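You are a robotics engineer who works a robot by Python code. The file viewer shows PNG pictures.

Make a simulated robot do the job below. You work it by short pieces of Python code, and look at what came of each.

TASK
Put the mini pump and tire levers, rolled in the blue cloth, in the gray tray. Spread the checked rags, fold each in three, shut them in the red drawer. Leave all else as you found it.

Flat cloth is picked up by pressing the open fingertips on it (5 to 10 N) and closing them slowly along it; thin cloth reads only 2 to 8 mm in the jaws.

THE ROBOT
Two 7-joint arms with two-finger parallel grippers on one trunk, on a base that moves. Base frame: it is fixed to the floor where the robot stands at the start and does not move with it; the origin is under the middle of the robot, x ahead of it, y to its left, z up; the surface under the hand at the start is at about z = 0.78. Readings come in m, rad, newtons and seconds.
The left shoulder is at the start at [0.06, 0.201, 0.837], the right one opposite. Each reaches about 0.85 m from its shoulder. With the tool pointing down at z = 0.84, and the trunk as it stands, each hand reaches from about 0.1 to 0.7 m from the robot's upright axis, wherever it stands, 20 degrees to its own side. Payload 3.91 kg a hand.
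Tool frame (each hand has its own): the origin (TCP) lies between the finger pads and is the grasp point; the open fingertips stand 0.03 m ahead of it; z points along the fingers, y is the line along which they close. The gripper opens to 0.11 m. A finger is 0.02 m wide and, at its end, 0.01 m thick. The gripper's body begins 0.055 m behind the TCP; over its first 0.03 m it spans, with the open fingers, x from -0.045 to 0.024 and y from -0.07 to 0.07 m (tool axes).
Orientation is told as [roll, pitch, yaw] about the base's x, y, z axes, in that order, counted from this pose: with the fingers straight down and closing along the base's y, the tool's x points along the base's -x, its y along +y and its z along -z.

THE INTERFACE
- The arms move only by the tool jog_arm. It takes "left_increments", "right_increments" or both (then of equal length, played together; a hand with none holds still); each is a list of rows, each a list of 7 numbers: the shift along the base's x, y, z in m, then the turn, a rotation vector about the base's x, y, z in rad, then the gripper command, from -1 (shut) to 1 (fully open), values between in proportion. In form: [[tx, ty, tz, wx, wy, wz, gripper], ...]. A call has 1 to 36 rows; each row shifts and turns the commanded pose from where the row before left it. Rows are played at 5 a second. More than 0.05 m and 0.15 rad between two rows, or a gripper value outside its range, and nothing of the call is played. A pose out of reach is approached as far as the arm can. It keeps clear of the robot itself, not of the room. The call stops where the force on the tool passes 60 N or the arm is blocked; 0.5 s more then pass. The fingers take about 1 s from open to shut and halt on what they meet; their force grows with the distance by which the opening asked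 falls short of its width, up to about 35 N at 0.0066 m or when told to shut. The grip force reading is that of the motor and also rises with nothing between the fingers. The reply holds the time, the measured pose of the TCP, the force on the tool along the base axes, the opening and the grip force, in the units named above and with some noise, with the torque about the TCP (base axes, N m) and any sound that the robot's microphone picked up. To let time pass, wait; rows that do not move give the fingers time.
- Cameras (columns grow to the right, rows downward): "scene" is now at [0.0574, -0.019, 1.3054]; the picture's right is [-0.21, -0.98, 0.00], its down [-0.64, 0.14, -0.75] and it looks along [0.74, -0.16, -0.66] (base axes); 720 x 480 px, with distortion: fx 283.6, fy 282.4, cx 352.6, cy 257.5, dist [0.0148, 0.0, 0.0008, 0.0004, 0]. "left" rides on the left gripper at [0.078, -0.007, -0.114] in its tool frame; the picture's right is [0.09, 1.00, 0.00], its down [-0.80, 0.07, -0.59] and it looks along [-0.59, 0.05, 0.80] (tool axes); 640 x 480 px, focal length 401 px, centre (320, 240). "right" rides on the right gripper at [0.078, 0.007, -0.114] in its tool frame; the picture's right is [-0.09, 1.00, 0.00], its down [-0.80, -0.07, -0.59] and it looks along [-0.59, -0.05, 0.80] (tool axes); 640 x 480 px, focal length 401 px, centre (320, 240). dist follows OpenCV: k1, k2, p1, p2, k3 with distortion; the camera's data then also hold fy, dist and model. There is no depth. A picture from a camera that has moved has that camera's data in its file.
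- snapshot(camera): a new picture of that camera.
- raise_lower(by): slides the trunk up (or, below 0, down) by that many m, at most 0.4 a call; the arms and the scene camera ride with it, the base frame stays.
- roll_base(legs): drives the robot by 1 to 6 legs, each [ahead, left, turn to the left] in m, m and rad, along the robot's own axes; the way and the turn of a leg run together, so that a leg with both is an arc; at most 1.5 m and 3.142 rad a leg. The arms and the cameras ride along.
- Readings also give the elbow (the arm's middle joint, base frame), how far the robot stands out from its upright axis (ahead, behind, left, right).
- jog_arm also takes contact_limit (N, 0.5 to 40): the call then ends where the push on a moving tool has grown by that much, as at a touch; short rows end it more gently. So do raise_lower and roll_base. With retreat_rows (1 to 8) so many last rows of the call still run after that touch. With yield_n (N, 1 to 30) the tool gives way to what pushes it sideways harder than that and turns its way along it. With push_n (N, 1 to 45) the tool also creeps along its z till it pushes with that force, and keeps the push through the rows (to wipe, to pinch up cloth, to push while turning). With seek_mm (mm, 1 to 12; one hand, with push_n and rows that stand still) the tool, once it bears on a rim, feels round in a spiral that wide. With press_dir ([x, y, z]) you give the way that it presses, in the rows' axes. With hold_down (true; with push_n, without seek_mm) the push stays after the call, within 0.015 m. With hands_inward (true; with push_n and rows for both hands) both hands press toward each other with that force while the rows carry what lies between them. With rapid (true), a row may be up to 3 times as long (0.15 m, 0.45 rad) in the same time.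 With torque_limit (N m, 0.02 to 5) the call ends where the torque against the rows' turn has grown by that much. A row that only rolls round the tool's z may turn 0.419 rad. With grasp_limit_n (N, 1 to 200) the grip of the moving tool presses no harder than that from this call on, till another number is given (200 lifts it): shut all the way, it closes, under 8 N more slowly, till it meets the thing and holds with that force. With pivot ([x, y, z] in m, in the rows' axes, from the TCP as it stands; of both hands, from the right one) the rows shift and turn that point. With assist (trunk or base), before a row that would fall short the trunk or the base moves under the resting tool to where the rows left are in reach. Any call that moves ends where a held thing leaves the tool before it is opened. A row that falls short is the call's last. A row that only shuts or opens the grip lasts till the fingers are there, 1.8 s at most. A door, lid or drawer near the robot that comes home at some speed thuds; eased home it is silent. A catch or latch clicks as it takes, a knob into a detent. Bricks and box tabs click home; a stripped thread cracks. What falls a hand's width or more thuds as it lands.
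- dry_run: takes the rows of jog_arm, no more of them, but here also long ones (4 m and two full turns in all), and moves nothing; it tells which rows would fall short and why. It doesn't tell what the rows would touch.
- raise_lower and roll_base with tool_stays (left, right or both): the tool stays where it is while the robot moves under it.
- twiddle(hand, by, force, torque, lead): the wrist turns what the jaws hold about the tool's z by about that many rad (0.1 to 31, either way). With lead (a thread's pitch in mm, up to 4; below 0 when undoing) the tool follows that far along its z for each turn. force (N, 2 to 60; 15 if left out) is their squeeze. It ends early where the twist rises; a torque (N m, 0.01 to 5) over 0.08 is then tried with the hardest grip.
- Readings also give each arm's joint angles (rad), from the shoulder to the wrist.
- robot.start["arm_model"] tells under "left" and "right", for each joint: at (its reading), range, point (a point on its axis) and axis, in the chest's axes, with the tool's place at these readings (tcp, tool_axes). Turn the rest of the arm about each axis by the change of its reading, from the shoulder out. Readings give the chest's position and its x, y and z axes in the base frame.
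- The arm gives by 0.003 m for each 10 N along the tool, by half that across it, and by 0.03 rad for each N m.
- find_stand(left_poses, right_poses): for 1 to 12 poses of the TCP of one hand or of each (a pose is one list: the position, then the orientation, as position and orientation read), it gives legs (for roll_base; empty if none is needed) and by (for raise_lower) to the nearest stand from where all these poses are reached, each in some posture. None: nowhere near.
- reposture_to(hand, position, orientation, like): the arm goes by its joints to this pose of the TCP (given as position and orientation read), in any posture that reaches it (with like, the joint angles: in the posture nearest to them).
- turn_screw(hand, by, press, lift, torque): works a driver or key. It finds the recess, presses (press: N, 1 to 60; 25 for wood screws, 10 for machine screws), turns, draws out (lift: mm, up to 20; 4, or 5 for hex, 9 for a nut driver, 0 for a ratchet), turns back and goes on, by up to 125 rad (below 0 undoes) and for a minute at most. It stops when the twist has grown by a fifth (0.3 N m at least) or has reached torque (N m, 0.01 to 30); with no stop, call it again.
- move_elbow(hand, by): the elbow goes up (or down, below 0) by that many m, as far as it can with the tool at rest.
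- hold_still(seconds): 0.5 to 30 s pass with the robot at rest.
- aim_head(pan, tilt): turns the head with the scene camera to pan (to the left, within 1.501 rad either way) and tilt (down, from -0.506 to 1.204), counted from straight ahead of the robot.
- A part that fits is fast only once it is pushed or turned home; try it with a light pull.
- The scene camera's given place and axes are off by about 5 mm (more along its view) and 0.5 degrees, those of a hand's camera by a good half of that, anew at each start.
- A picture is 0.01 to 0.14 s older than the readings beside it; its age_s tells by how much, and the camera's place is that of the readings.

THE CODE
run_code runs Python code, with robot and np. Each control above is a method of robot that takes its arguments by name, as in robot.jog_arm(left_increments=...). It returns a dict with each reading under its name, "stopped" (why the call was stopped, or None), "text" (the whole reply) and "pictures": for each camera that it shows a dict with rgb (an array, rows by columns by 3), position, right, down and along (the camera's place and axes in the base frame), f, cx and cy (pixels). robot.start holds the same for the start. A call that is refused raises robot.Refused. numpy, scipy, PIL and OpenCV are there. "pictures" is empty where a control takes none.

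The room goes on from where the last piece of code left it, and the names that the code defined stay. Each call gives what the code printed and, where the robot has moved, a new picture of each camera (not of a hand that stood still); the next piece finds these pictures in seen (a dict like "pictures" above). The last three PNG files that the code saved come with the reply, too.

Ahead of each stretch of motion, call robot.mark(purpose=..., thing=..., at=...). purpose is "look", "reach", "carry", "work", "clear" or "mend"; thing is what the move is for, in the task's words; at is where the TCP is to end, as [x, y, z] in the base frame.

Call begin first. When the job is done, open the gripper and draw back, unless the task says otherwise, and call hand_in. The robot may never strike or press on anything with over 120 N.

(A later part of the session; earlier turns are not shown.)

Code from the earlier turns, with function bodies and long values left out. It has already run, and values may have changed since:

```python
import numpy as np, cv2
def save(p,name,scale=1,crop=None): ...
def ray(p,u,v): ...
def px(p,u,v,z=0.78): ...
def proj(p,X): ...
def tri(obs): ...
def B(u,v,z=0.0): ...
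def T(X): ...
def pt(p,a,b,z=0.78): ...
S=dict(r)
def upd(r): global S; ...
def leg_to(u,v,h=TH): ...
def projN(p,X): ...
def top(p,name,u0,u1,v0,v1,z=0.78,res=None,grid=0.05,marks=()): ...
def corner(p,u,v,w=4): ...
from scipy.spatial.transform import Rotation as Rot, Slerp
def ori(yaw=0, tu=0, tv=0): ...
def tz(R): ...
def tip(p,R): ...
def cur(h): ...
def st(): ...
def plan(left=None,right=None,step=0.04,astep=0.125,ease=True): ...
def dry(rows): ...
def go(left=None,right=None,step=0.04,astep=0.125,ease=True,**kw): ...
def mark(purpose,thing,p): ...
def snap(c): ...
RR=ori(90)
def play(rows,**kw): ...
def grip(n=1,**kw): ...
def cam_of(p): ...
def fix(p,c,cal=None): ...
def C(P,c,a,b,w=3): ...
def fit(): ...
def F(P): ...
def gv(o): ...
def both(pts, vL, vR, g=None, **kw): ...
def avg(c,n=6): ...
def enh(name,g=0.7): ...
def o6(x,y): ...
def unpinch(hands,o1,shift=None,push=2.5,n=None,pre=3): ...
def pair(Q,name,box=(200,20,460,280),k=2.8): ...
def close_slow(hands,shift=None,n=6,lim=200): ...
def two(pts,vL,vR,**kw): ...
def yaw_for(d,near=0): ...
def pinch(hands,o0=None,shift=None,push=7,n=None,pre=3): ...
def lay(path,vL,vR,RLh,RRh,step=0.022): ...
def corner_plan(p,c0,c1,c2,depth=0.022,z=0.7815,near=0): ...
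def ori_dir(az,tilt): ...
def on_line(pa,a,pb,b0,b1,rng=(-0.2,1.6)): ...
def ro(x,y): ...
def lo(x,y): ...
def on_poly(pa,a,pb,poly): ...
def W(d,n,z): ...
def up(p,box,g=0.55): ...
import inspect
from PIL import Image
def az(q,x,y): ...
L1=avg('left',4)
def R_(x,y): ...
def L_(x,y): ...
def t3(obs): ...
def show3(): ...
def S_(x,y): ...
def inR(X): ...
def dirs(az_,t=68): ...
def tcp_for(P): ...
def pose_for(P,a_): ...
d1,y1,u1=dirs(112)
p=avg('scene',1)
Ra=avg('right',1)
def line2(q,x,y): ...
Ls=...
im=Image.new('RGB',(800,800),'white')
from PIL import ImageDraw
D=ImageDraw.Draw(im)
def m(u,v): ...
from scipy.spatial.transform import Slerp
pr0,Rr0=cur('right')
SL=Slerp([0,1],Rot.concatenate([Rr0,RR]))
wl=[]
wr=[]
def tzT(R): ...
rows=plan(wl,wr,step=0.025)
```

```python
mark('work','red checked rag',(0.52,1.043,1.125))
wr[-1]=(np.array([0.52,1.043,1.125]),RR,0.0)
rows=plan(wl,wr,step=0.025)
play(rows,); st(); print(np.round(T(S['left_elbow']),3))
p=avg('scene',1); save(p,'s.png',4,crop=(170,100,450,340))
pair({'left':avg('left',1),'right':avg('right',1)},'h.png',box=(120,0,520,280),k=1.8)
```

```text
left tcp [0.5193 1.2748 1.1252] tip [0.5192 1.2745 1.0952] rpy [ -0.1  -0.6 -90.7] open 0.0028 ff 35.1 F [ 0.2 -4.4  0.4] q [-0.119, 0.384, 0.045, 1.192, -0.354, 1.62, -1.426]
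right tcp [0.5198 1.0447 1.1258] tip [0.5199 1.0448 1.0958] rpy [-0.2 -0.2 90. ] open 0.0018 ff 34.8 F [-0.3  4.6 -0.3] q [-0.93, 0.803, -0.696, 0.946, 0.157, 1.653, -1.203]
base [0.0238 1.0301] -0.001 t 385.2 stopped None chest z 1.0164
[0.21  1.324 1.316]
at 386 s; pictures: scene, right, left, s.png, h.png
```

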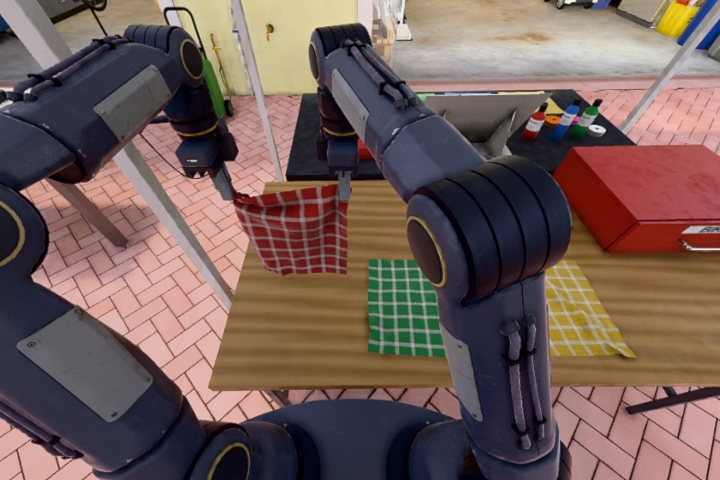

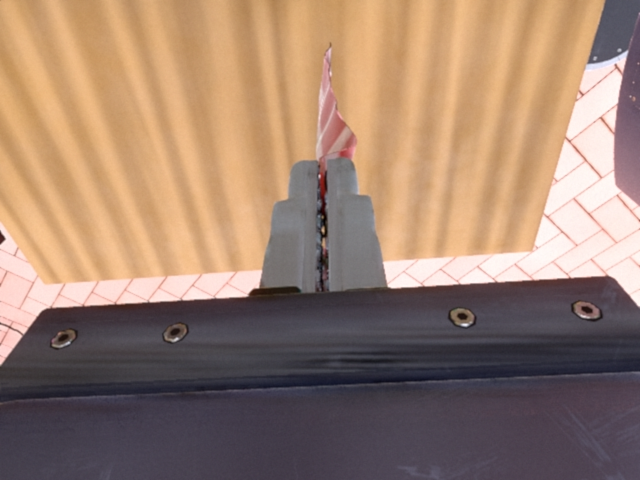

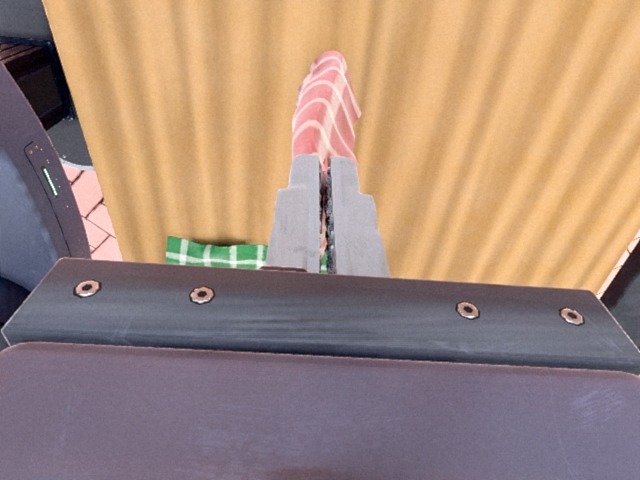

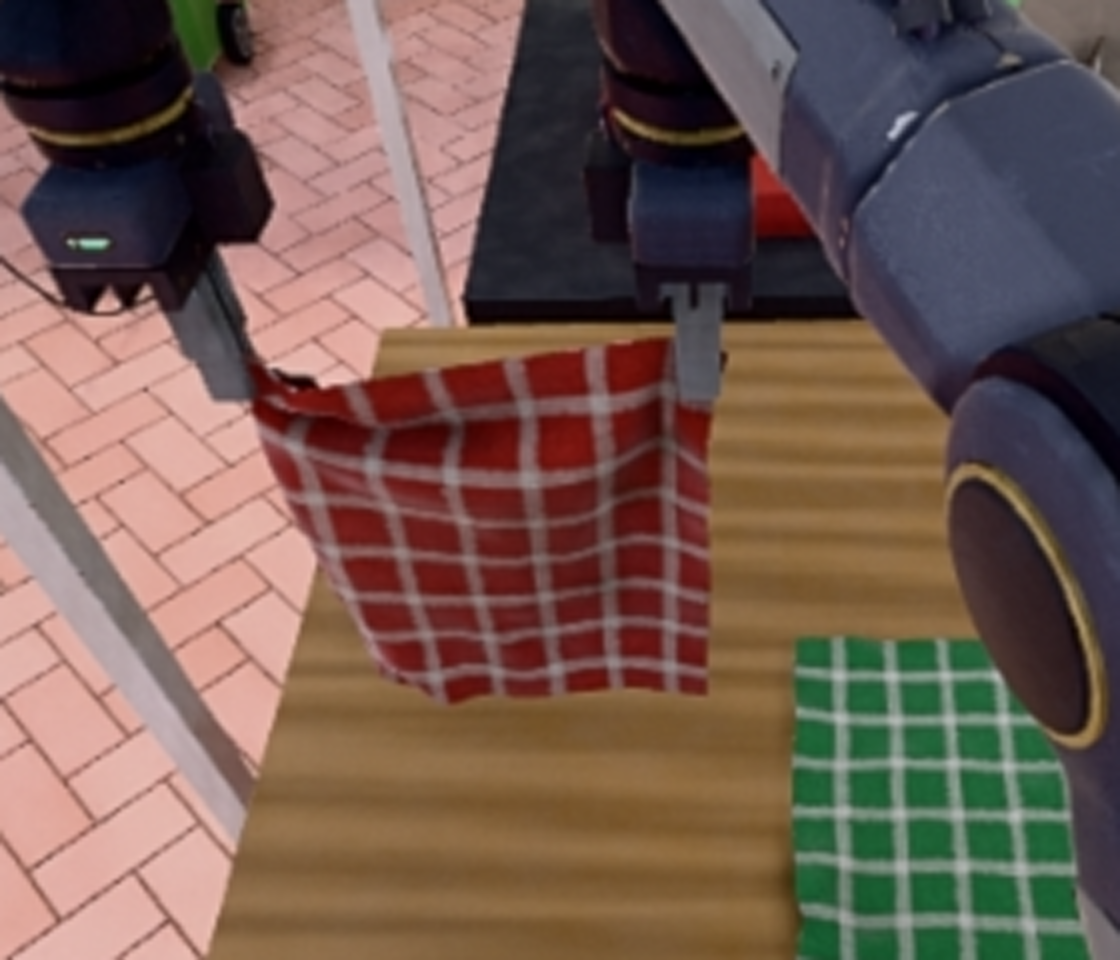

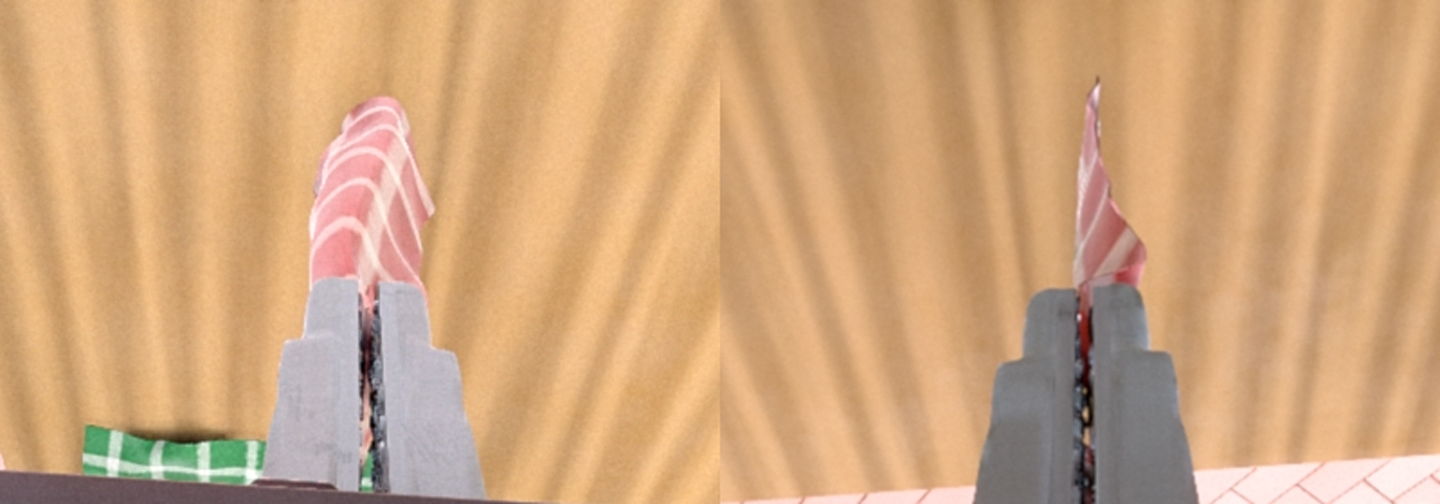

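```python
mark('carry','red checked rag',(0.33,1.03,0.82))
RLa=ori(-35)
rows=plan([((0.56,1.252,1.125),RLa,0.0)],[((0.56,1.03,1.125),RR,0.0)],step=0.012,astep=0.12); print(dry(rows)['text'][:300])
play(rows); upd(robot.hold_still(seconds=0.7)); st()
p=avg('scene',1); save(p,'s.png',4,crop=(170,100,450,340))
pair({'left':avg('left',1),'right':avg('right',1)},'h.png',box=(120,0,520,280),k=1.8)
```

```text
every row is in reach
left tcp [0.5602 1.2524 1.1248] tip [0.5599 1.2526 1.0948] rpy [  0.    0.7 -34.8] open 0.0028 ff 35.1 F [ 0.5 -0.2 -0.2] q [-0.243, 0.538, -0.11, 0.997, -0.298, 1.669, -0.475]
right tcp [0.5603 1.0282 1.1241] tip [0.5603 1.0281 1.0941] rpy [-0.   0.1 90.1] open 0.0018 ff 34.9 F [-0.4  1.   0.2] q [-0.799, 0.888, -0.672, 0.757, 0.171, 1.728, -1.255]
base [0.0238 1.0301] -0.001 t 389.6 stopped None chest z 1.0164
at 390 s; pictures: scene, right, left, s.png, h.png
```

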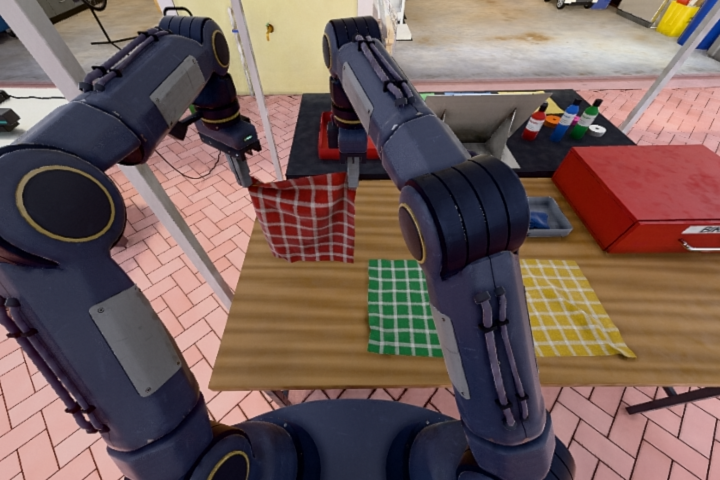

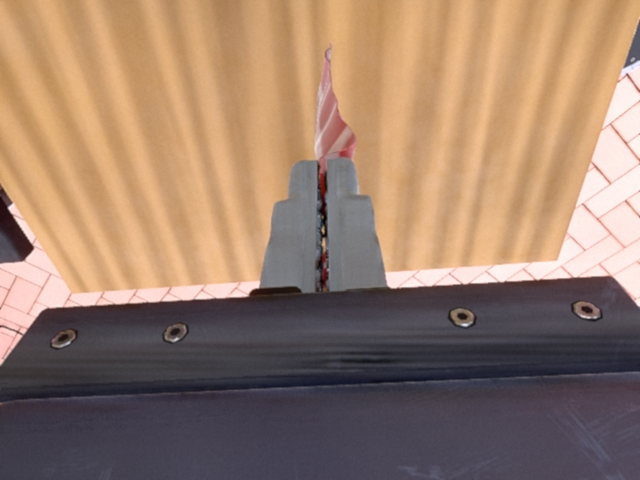

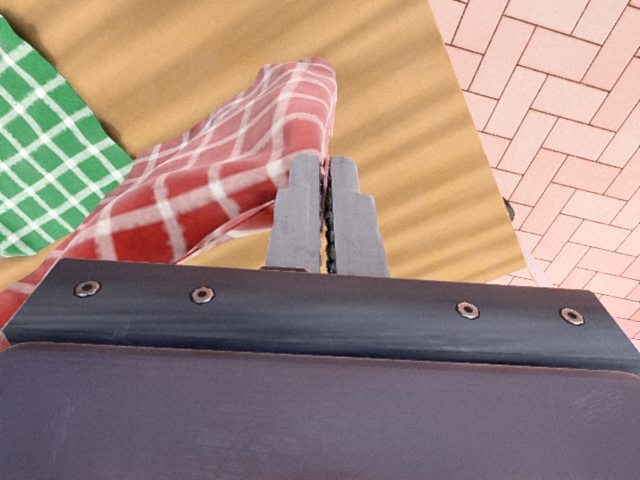

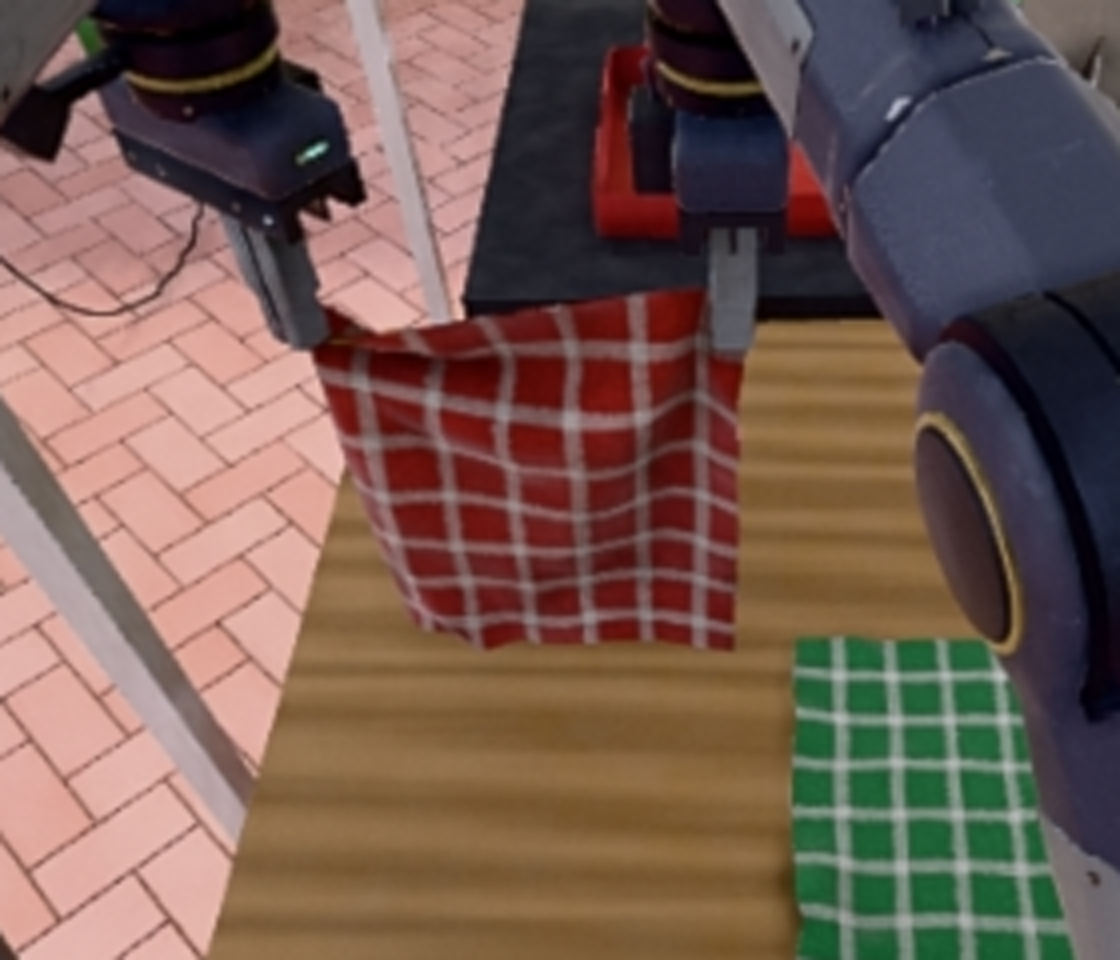

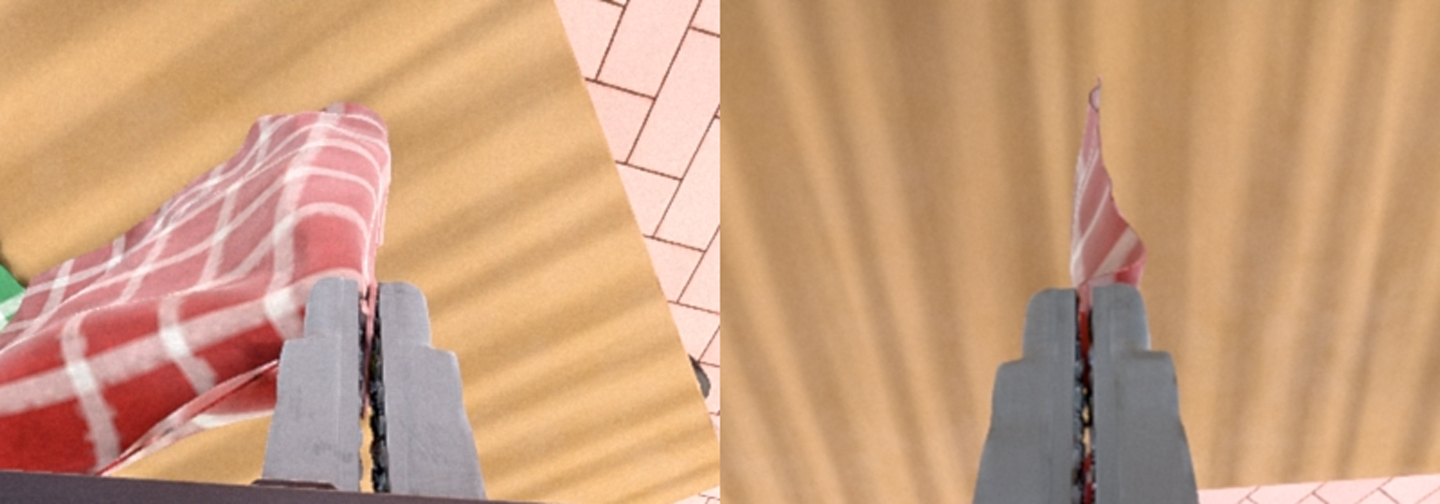

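```python
rows=lay([(0.615,1.07),(0.622,1.045),(0.575,1.005),(0.46,0.90),(0.36,0.82),(0.318,0.79)],1.252,1.03,RLa,RR,step=[0.02,0.012,0.02,0.025,0.025,0.02])
t_=dry(rows)['text']; print(len(rows['left']),t_[:400])
if t_.startswith('every'):
    play(rows); st()
    p=avg('scene',3); top(p,'t.png',0.22,0.72,0.85,1.40)
    pair({'left':avg('left',1),'right':avg('right',1)},'h.png',box=(60,0,580,280),k=1.4)
```

```text
24 every row is in reach
left tcp [0.3171 1.2515 0.8204] tip [0.3172 1.2515 0.7904] rpy [  0.1  -0.2 -34.8] open 0.0028 ff 35.0 F [ 0.5 -0.1  0.7] q [-0.251, 0.424, -0.36, 2.412, -0.614, 0.358, -0.099]
right tcp [0.3182 1.0291 0.8196] tip [0.3181 1.029  0.7896] rpy [ 0.1  0.2 89.7] open 0.0018 ff 34.6 F [-0.3  0.6  0.6] q [-1.155, 0.867, -0.557, 2.152, 0.34, 0.475, -1.173]
base [0.0238 1.0301] -0.001 t 395.2 stopped None chest z 1.0166
at 395 s; pictures: scene, right, left, t.png, h.png
```

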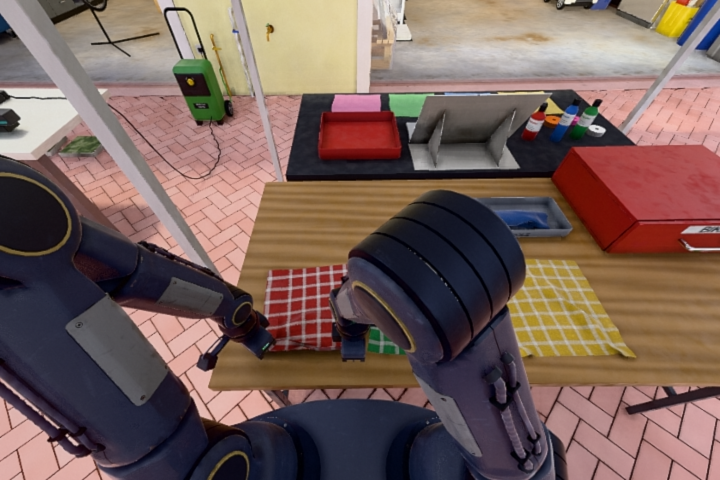

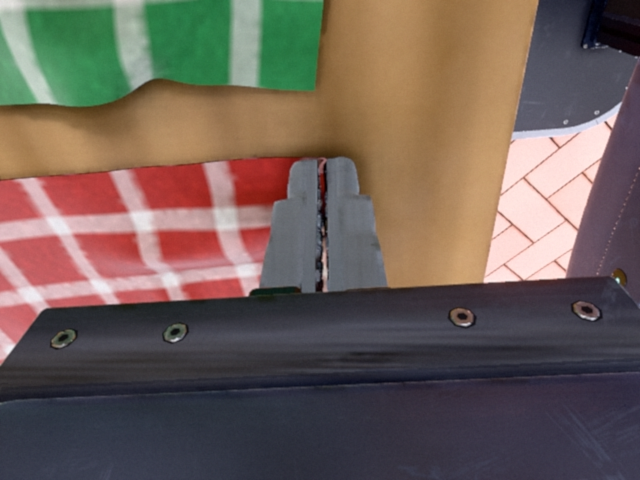

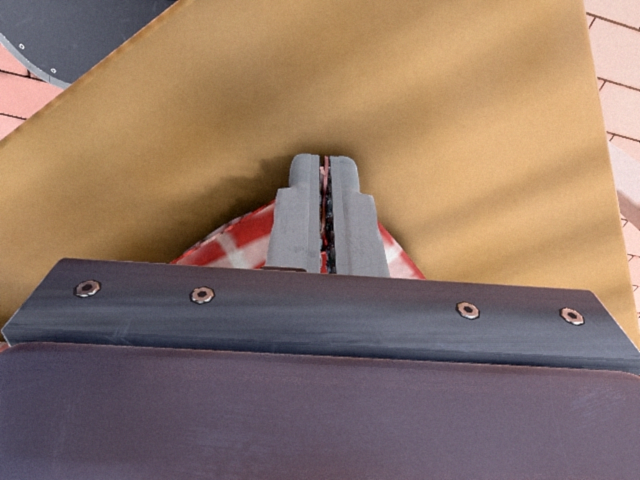

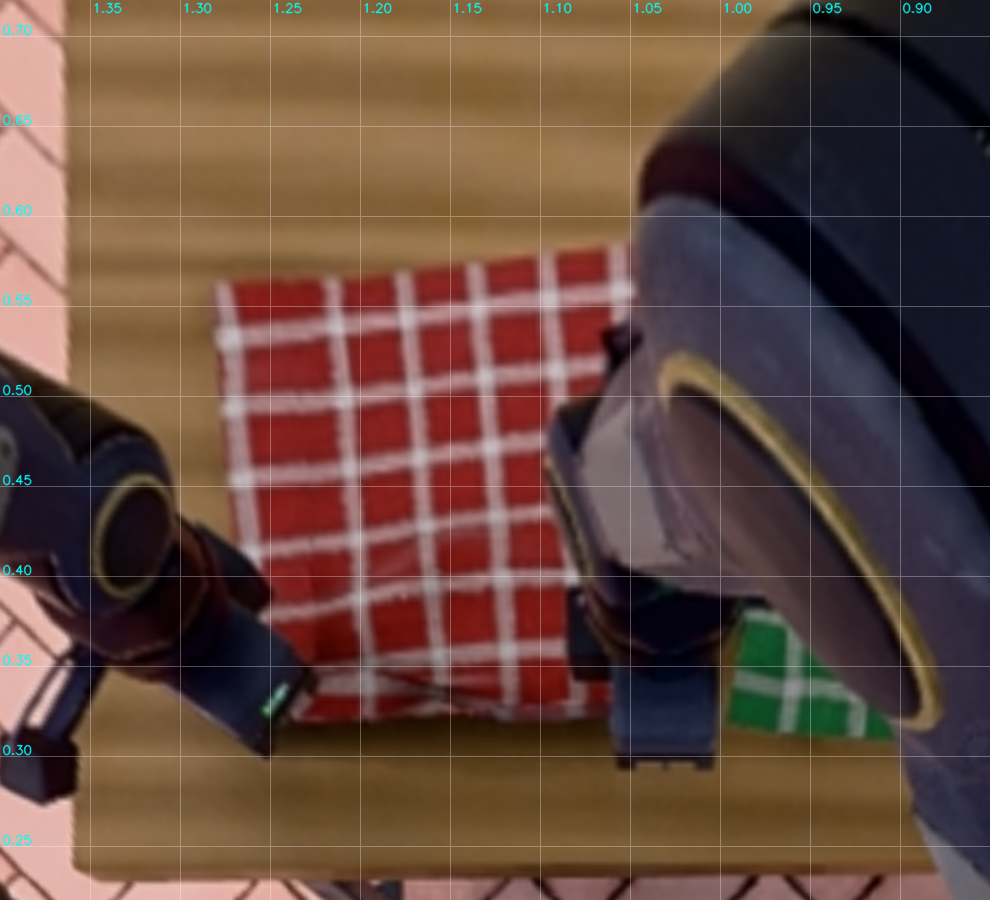

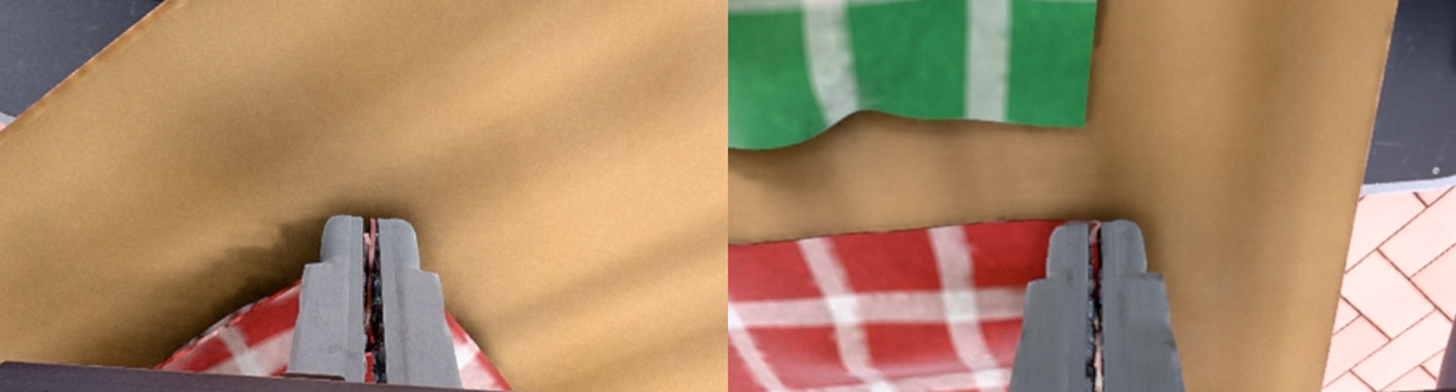

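```python
mark('clear','red checked rag',(0.42,1.245,0.89))
rows=plan(left=[((0.312,1.252,0.818),RLa,0.0),((0.308,1.254,0.816),RLa,0.03),((0.295,1.262,0.83),RLa,0.03),((0.32,1.262,0.89),ori(-10),0.05),((0.40,1.245,0.90),ori(90),0.10)],
   right=[((0.314,1.03,0.816),RR,0.0),((0.308,1.03,0.8135),RR,0.024),((0.282,1.03,0.816),RR,0.024),((0.30,1.03,0.87),RR,0.05),((0.45,1.04,0.88),RR,0.10)],step=[0.008,0.008,0.012,0.03,0.035])
t_=dry(rows)['text']; print(len(rows['left']),t_[:400])
if t_.startswith('every'):
    play(rows); st()
    p=avg('scene',3); top(p,'t.png',0.22,0.72,0.85,1.40)
    L4=avg('left',2); top(L4,'l.png',0.24,0.62,1.1,1.38,z=0.785,grid=0.02)
```

```text
23 every row is in reach
left tcp [0.4008 1.2465 0.8996] tip [0.4007 1.2463 0.8696] rpy [ 0.2  0.3 90.2] open 0.0983 ff 0.1 F [-0.1  0.2 -0.6] q [-0.599, 0.389, -0.656, 2.082, -0.166, 0.747, 1.682]
right tcp [0.4499 1.041  0.8802] tip [0.4499 1.041  0.8502] rpy [ 0.1  0.  90.1] open 0.099 ff 0.1 F [-0.4  0.2  0.5] q [-0.995, 0.895, -0.642, 1.7, 0.244, 0.855, -1.243]
base [0.0238 1.0301] -0.001 t 400.4 stopped None chest z 1.0159
at 400 s; pictures: scene, right, left, t.png, l.png
```

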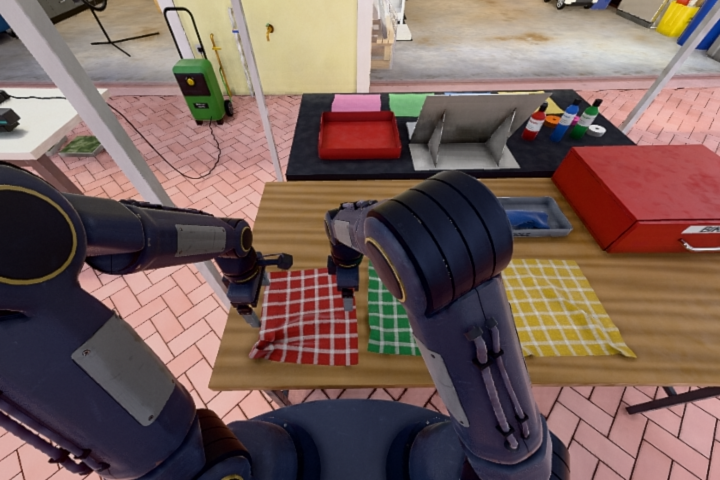

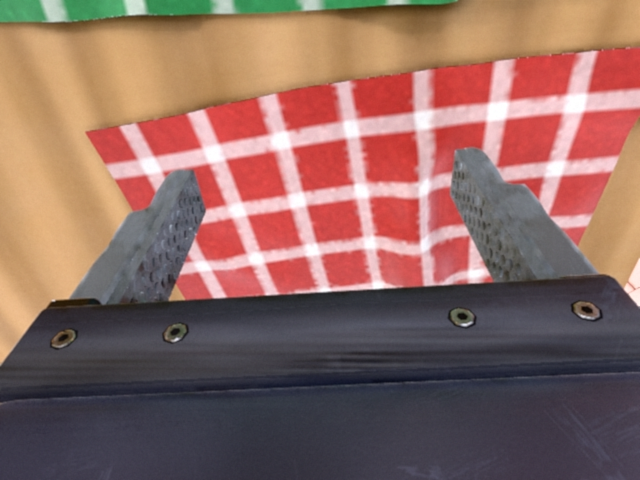

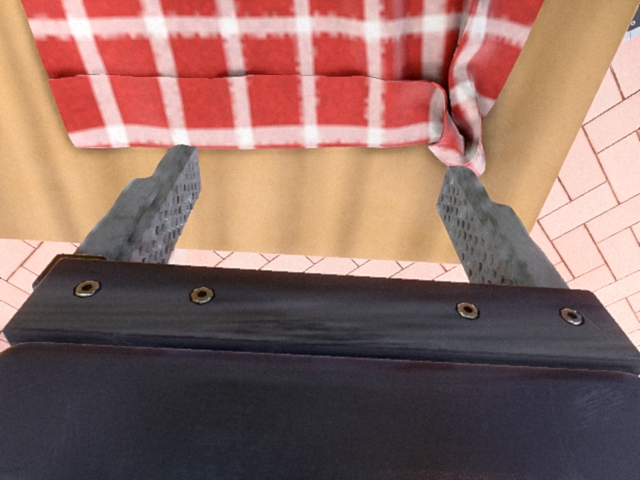

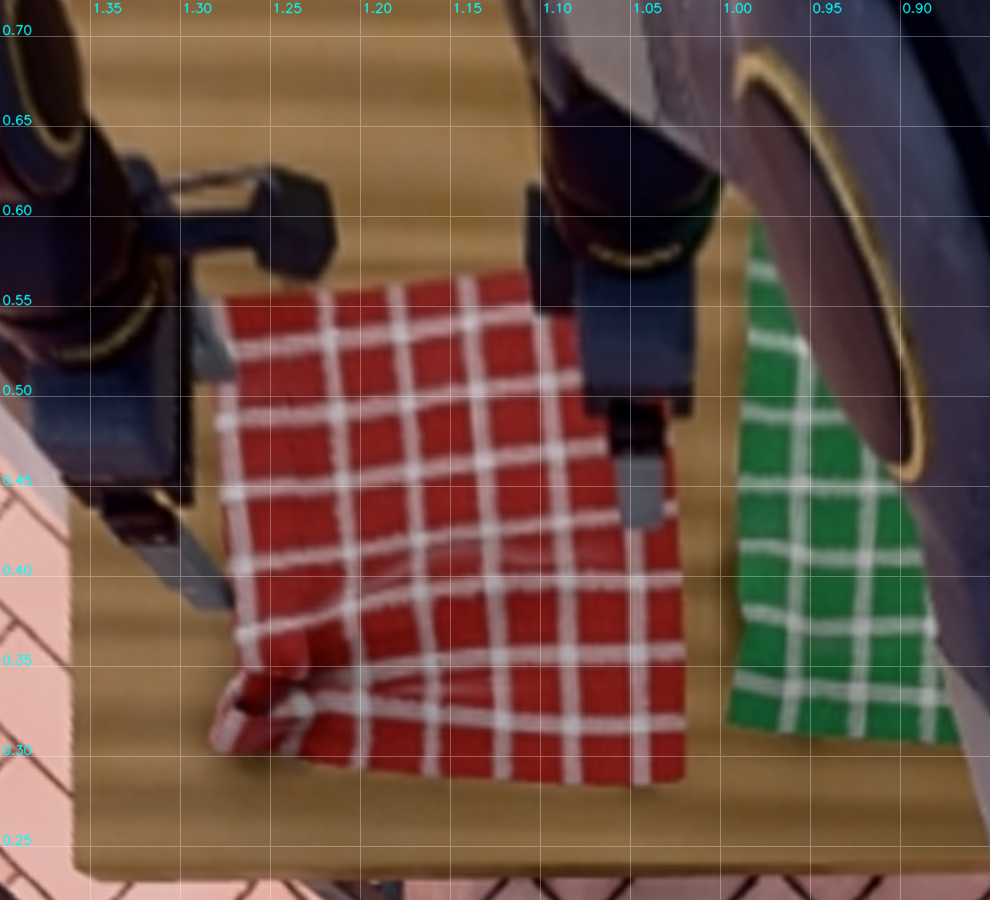

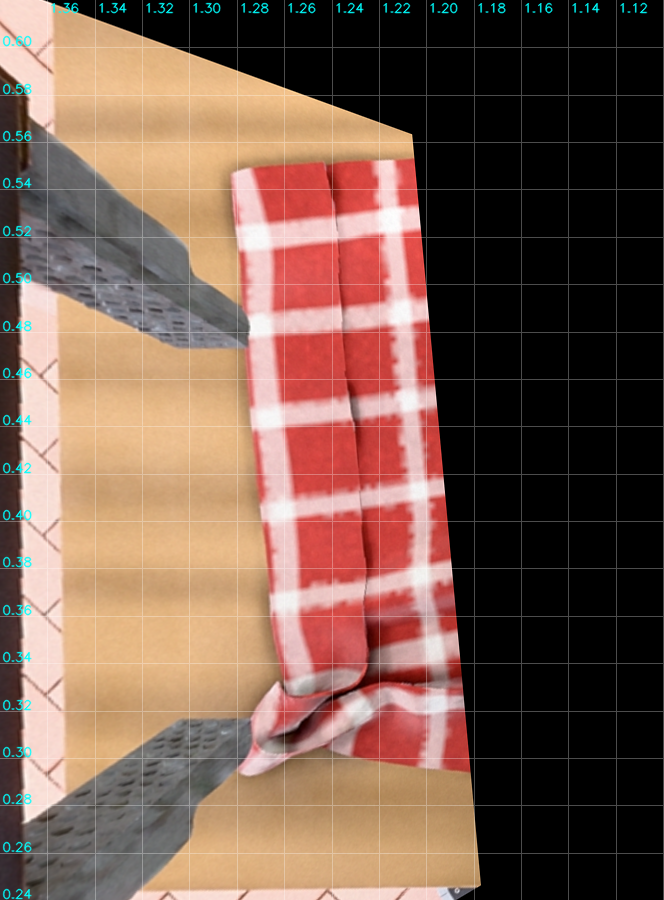

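```python
mark('work','red checked rag',(0.453,1.317,0.812))
Rs=ori(94.6)
go(left=[((0.455,1.235,0.85),Rs,0.10),((0.46,1.232,0.8155),Rs,0.10)],right=[((0.47,1.047,0.84),RR,0.09),((0.475,1.05,0.8135),RR,0.09)],step=[0.03,0.015]); st()
dd=B(-0.08,0.997,0)
rl=[[0,0,0,0,0,0,gv(0.10)]]*4+[[*map(float,dd*0.0085),0,0,0,gv(0.10)]]*10
rr=[[0,0,0,0,0,0,gv(0.09)]]*14
play({'left':rl,'right':rr},push_n=2.5); st()
p=avg('scene',2); top(p,'t.png',0.22,0.72,0.85,1.40)
L4=avg('left',2); save(L4,'l.png',2,crop=(0,0,640,300))
```

```text
left tcp [0.46   1.2316 0.816 ] tip [0.4601 1.2317 0.786 ] rpy [-0.1 -0.1 94.2] open 0.0983 ff 0.1 F [ 0.2 -0.1 -0.1] q [-0.417, 0.728, -0.538, 1.916, -0.01, 0.567, 1.656]
right tcp [0.475  1.0499 0.8133] tip [0.4749 1.0498 0.7833] rpy [ 0.1  0.1 90.1] open 0.0899 ff 0.0 F [-0.2  0.4  0.8] q [-0.894, 1.073, -0.588, 1.614, 0.309, 0.754, -1.29]
base [0.0238 1.0301] -0.001 t 402.1 stopped None chest z 1.0161
left tcp [0.4535 1.317  0.8123] tip [0.4535 1.3169 0.7823] rpy [ 0.   0.1 94.5] open 0.0983 ff 0.0 F [ 0.8 -2.5  2.8] q [-0.201, 0.66, -0.541, 1.902, -0.033, 0.569, 1.45]
right tcp [0.4744 1.0499 0.812 ] tip [0.4744 1.0499 0.782 ] rpy [ 0.1  0.  90.2] open 0.0899 ff 0.0 F [-0.9  1.3  2.3] q [-0.89, 1.075, -0.585, 1.616, 0.309, 0.747, -1.292]
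base [0.0238 1.0301] -0.001 t 405.3 stopped None chest z 1.0161
at 405 s; pictures: scene, right, left, t.png, l.png
```

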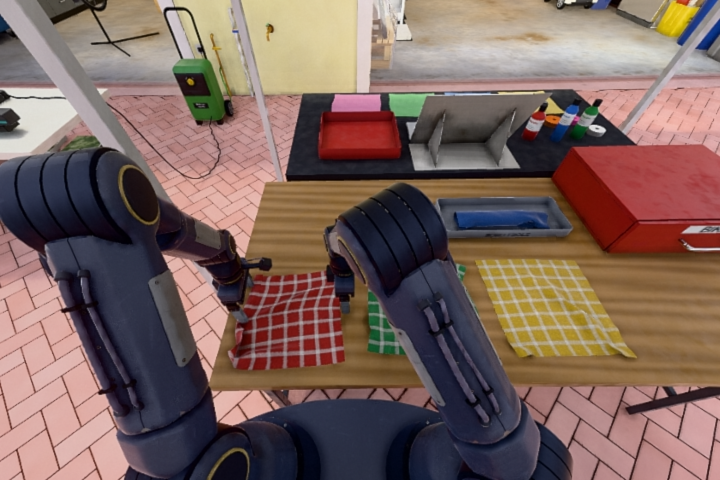

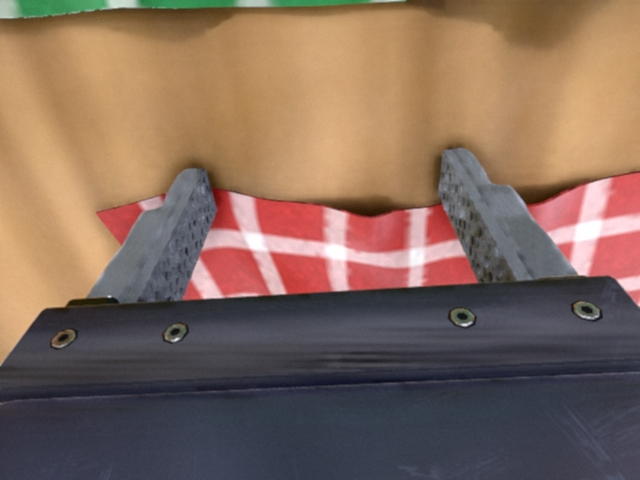

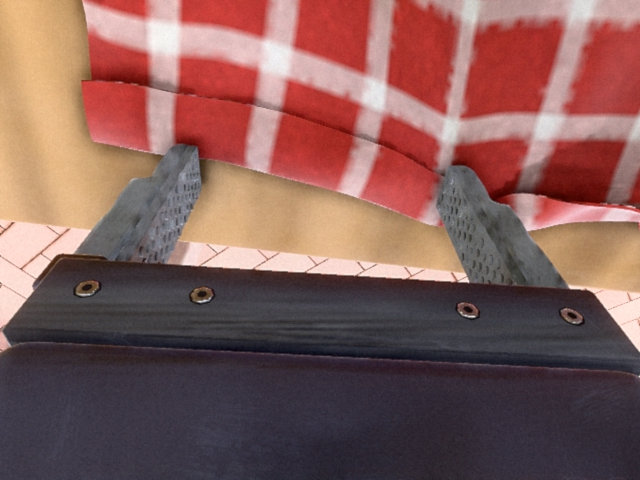

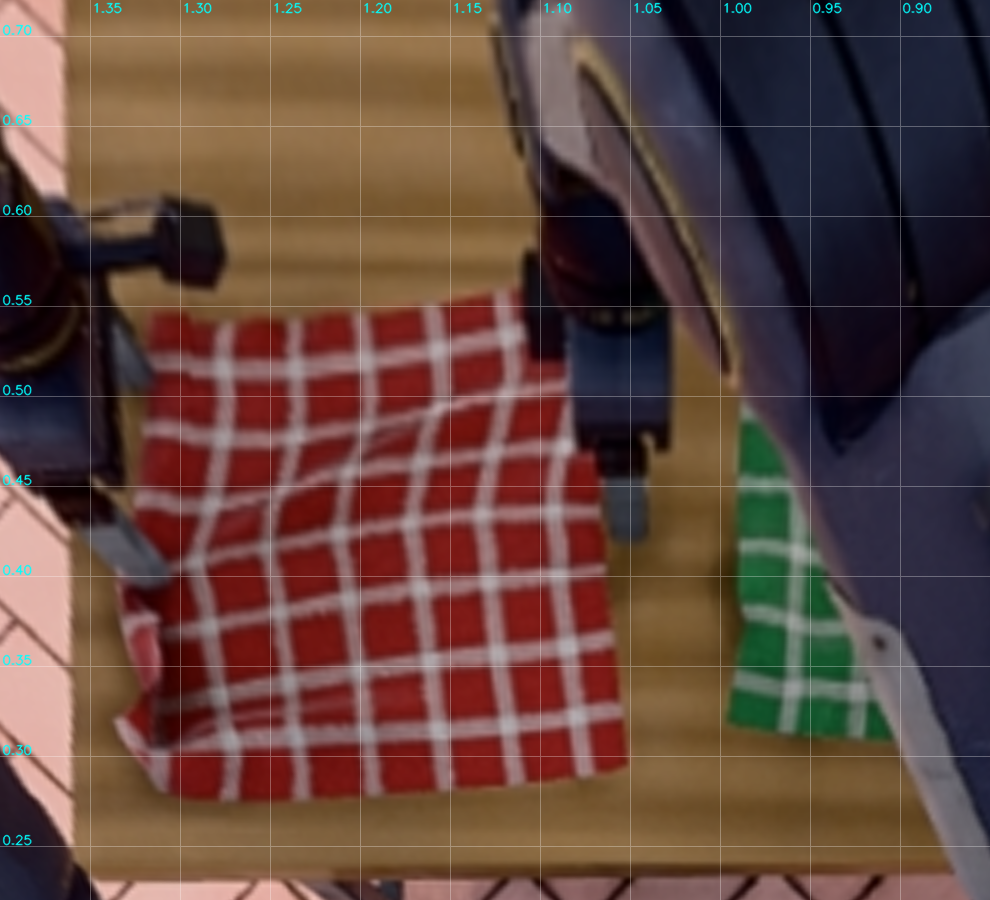

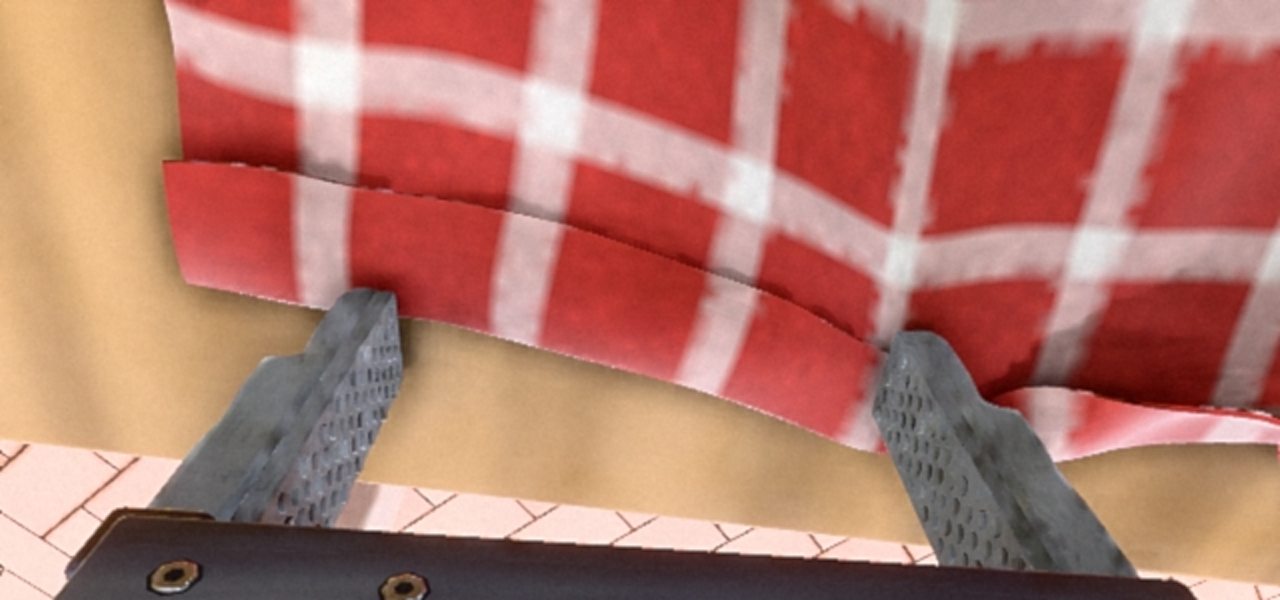

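```python
for xy in [(82,80),(165,91),(262,107),(370,140),(435,173),(520,195),(630,205)]: print(xy,np.round(pt(L4,*xy,0.784),4))
for xy in [(92,141),(260,170),(430,225)]: print('fold',xy,np.round(pt(L4,*xy,0.784),4))
```

```text
(82, 80) [0.541  1.2918 0.784 ]
(165, 91) [0.5129 1.2909 0.784 ]
(262, 107) [0.4788 1.2909 0.784 ]
(370, 140) [0.4373 1.2967 0.784 ]
(435, 173) [0.4082 1.306  0.784 ]
(520, 195) [0.3699 1.3099 0.784 ]
(630, 205) [0.3216 1.3068 0.784 ]
fold (92, 141) [0.5414 1.3144 0.784 ]
fold (260, 170) [0.4775 1.3161 0.784 ]
fold (430, 225) [0.402  1.3306 0.784 ]
at 405 s; pictures: none, as the robot has not moved
```

```python
mark('work','red checked rag',(0.47,1.045,0.811))
R90L=ori(90)
go(left=[((0.455,1.312,0.828),Rs,0.10),((0.467,1.280,0.828),R90L,0.09),((0.47,1.277,0.8126),R90L,0.09)],
   right=[((0.474,1.055,0.826),RR,0.09),((0.472,1.097,0.826),RR,0.09),((0.472,1.10,0.8112),RR,0.09)],step=[0.012,0.02,0.008]); st()
dd=B(0.0,-1,0)
rr=[[0,0,0,0,0,0,gv(0.09)]]*3+[[*map(float,dd*0.007),0,0,0,gv(0.09)]]*8
play({'right':rr},push_n=8); st()
p=avg('scene',2); top(p,'t.png',0.22,0.72,0.85,1.40)
L4=avg('left',2); save(L4,'l.png',2,crop=(0,0,640,300))
```

```text
left tcp [0.47   1.2768 0.8126] tip [0.47   1.277  0.7826] rpy [ 0.  -0.4 89.8] open 0.0914 ff 0.0 F [-0.1  0.2  0.1] q [-0.29, 0.714, -0.524, 1.868, -0.04, 0.586, 1.491]
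right tcp [0.4727 1.1002 0.8118] tip [0.4727 1.1001 0.7818] rpy [ 0.   0.1 89.7] open 0.0899 ff 0.0 F [-1.   0.2  4.4] q [-0.948, 1.143, -0.559, 1.508, 0.311, 0.806, -1.176]
base [0.0238 1.0301] -0.001 t 407.1 stopped None chest z 1.0162
left tcp [0.4693 1.2771 0.812 ] tip [0.4693 1.2773 0.782 ] rpy [ 0.  -0.3 89.8] open 0.0886 ff 0.1 F [ 0.1 -0.5  0.2] q [-0.286, 0.714, -0.522, 1.869, -0.038, 0.585, 1.487]
right tcp [0.4724 1.0466 0.8117] tip [0.4725 1.0467 0.7817] rpy [-0.1 -0.3 89.7] open 0.0899 ff 0.2 F [-0.6  3.4  9.6] q [-0.873, 1.056, -0.56, 1.635, 0.278, 0.726, -1.269]
base [0.0238 1.0301] -0.001 t 409.7 stopped None chest z 1.0162
at 410 s; pictures: scene, left, t.png, l.png
```

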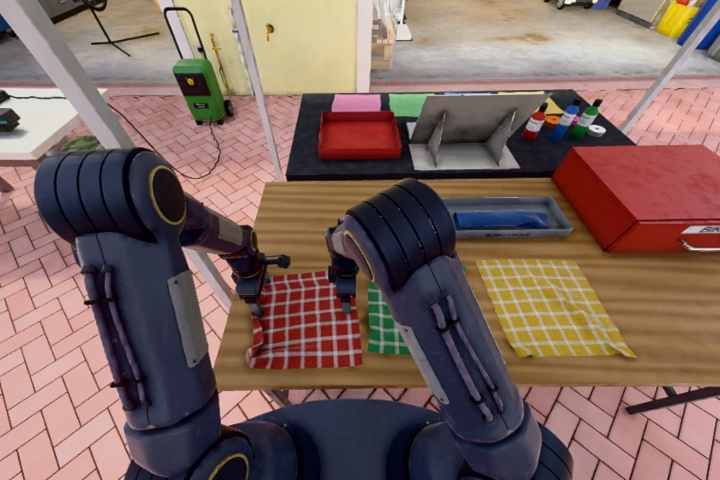

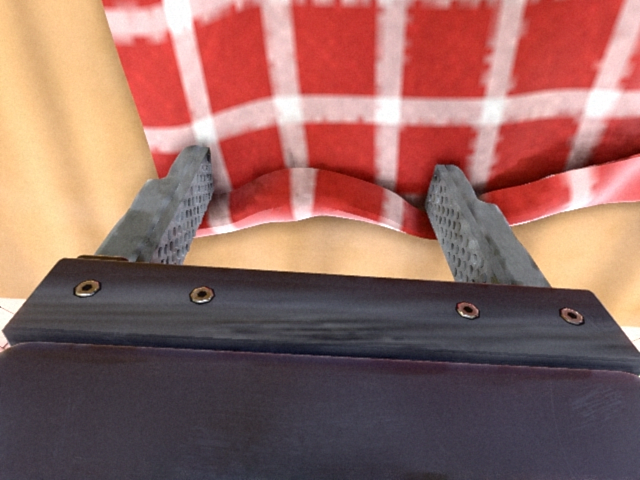

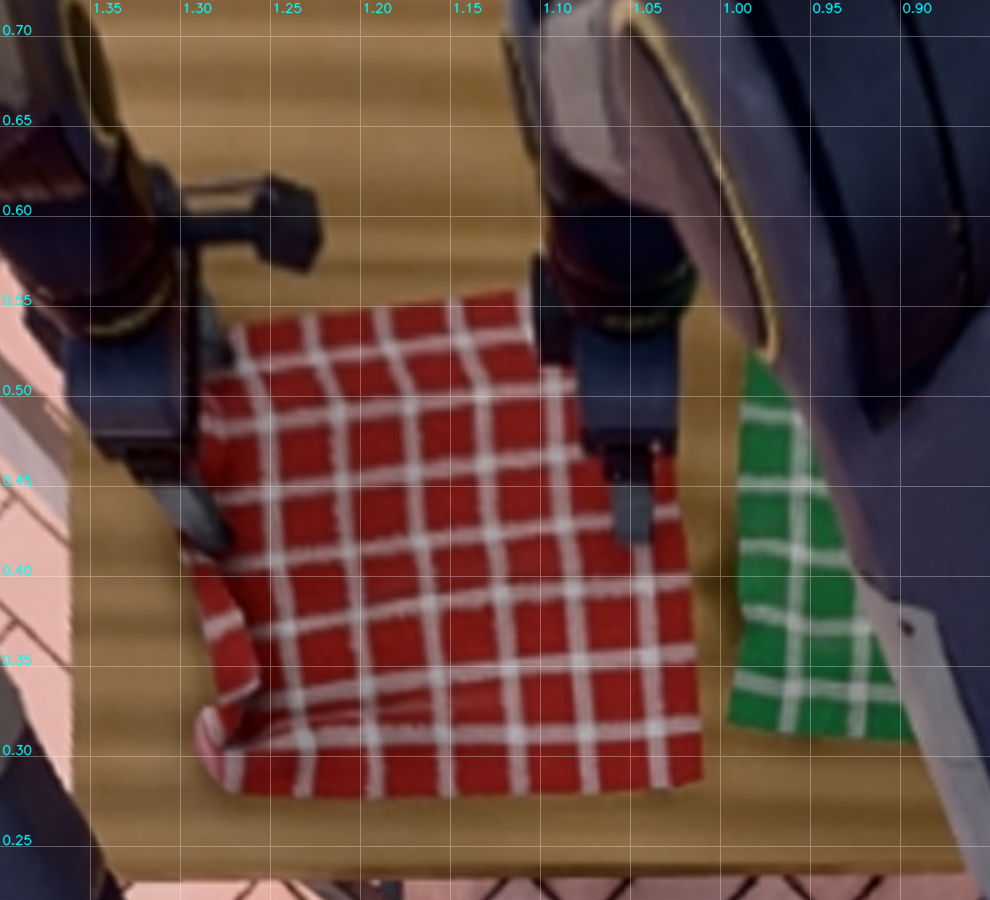

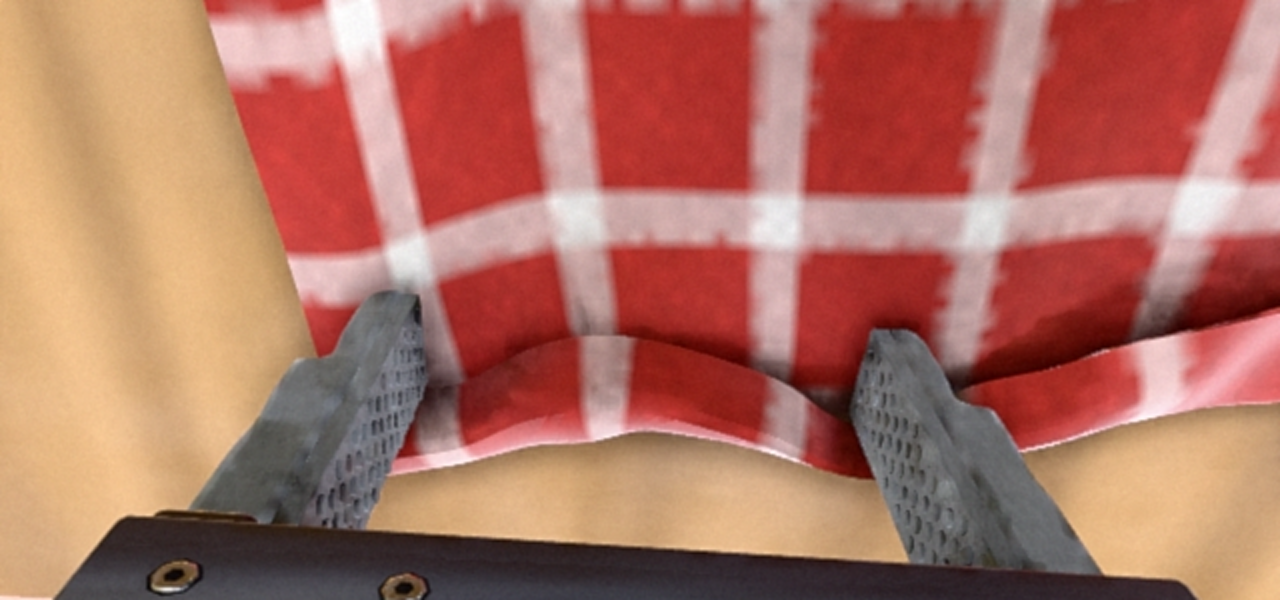

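```python
mark('work','red checked rag',(0.47,1.33,0.812))
go(left=[((0.469,1.328,0.8122),R90L,0.09)],step=0.008); st()
L4=avg('left',1); save(L4,'l.png',2,crop=(0,0,640,300))
p=avg('scene',2); top(p,'t.png',0.22,0.72,0.85,1.40)
```

```text
left tcp [0.4692 1.3266 0.8124] tip [0.4694 1.3267 0.7824] rpy [-0.3 -0.1 89.9] open 0.0886 ff 0.1 F [ 0.5 -0.2  0.1] q [-0.161, 0.677, -0.517, 1.84, -0.044, 0.597, 1.367]
right tcp [0.4724 1.0463 0.8117] tip [0.4725 1.0464 0.7817] rpy [-0.1 -0.2 89.7] open 0.0899 ff 0.1 F [-0.5  2.8  9.3] q [-0.873, 1.058, -0.56, 1.635, 0.276, 0.728, -1.267]
base [0.0238 1.0301] -0.001 t 412.3 stopped None chest z 1.0161
at 412 s; pictures: scene, left, l.png, t.png
```

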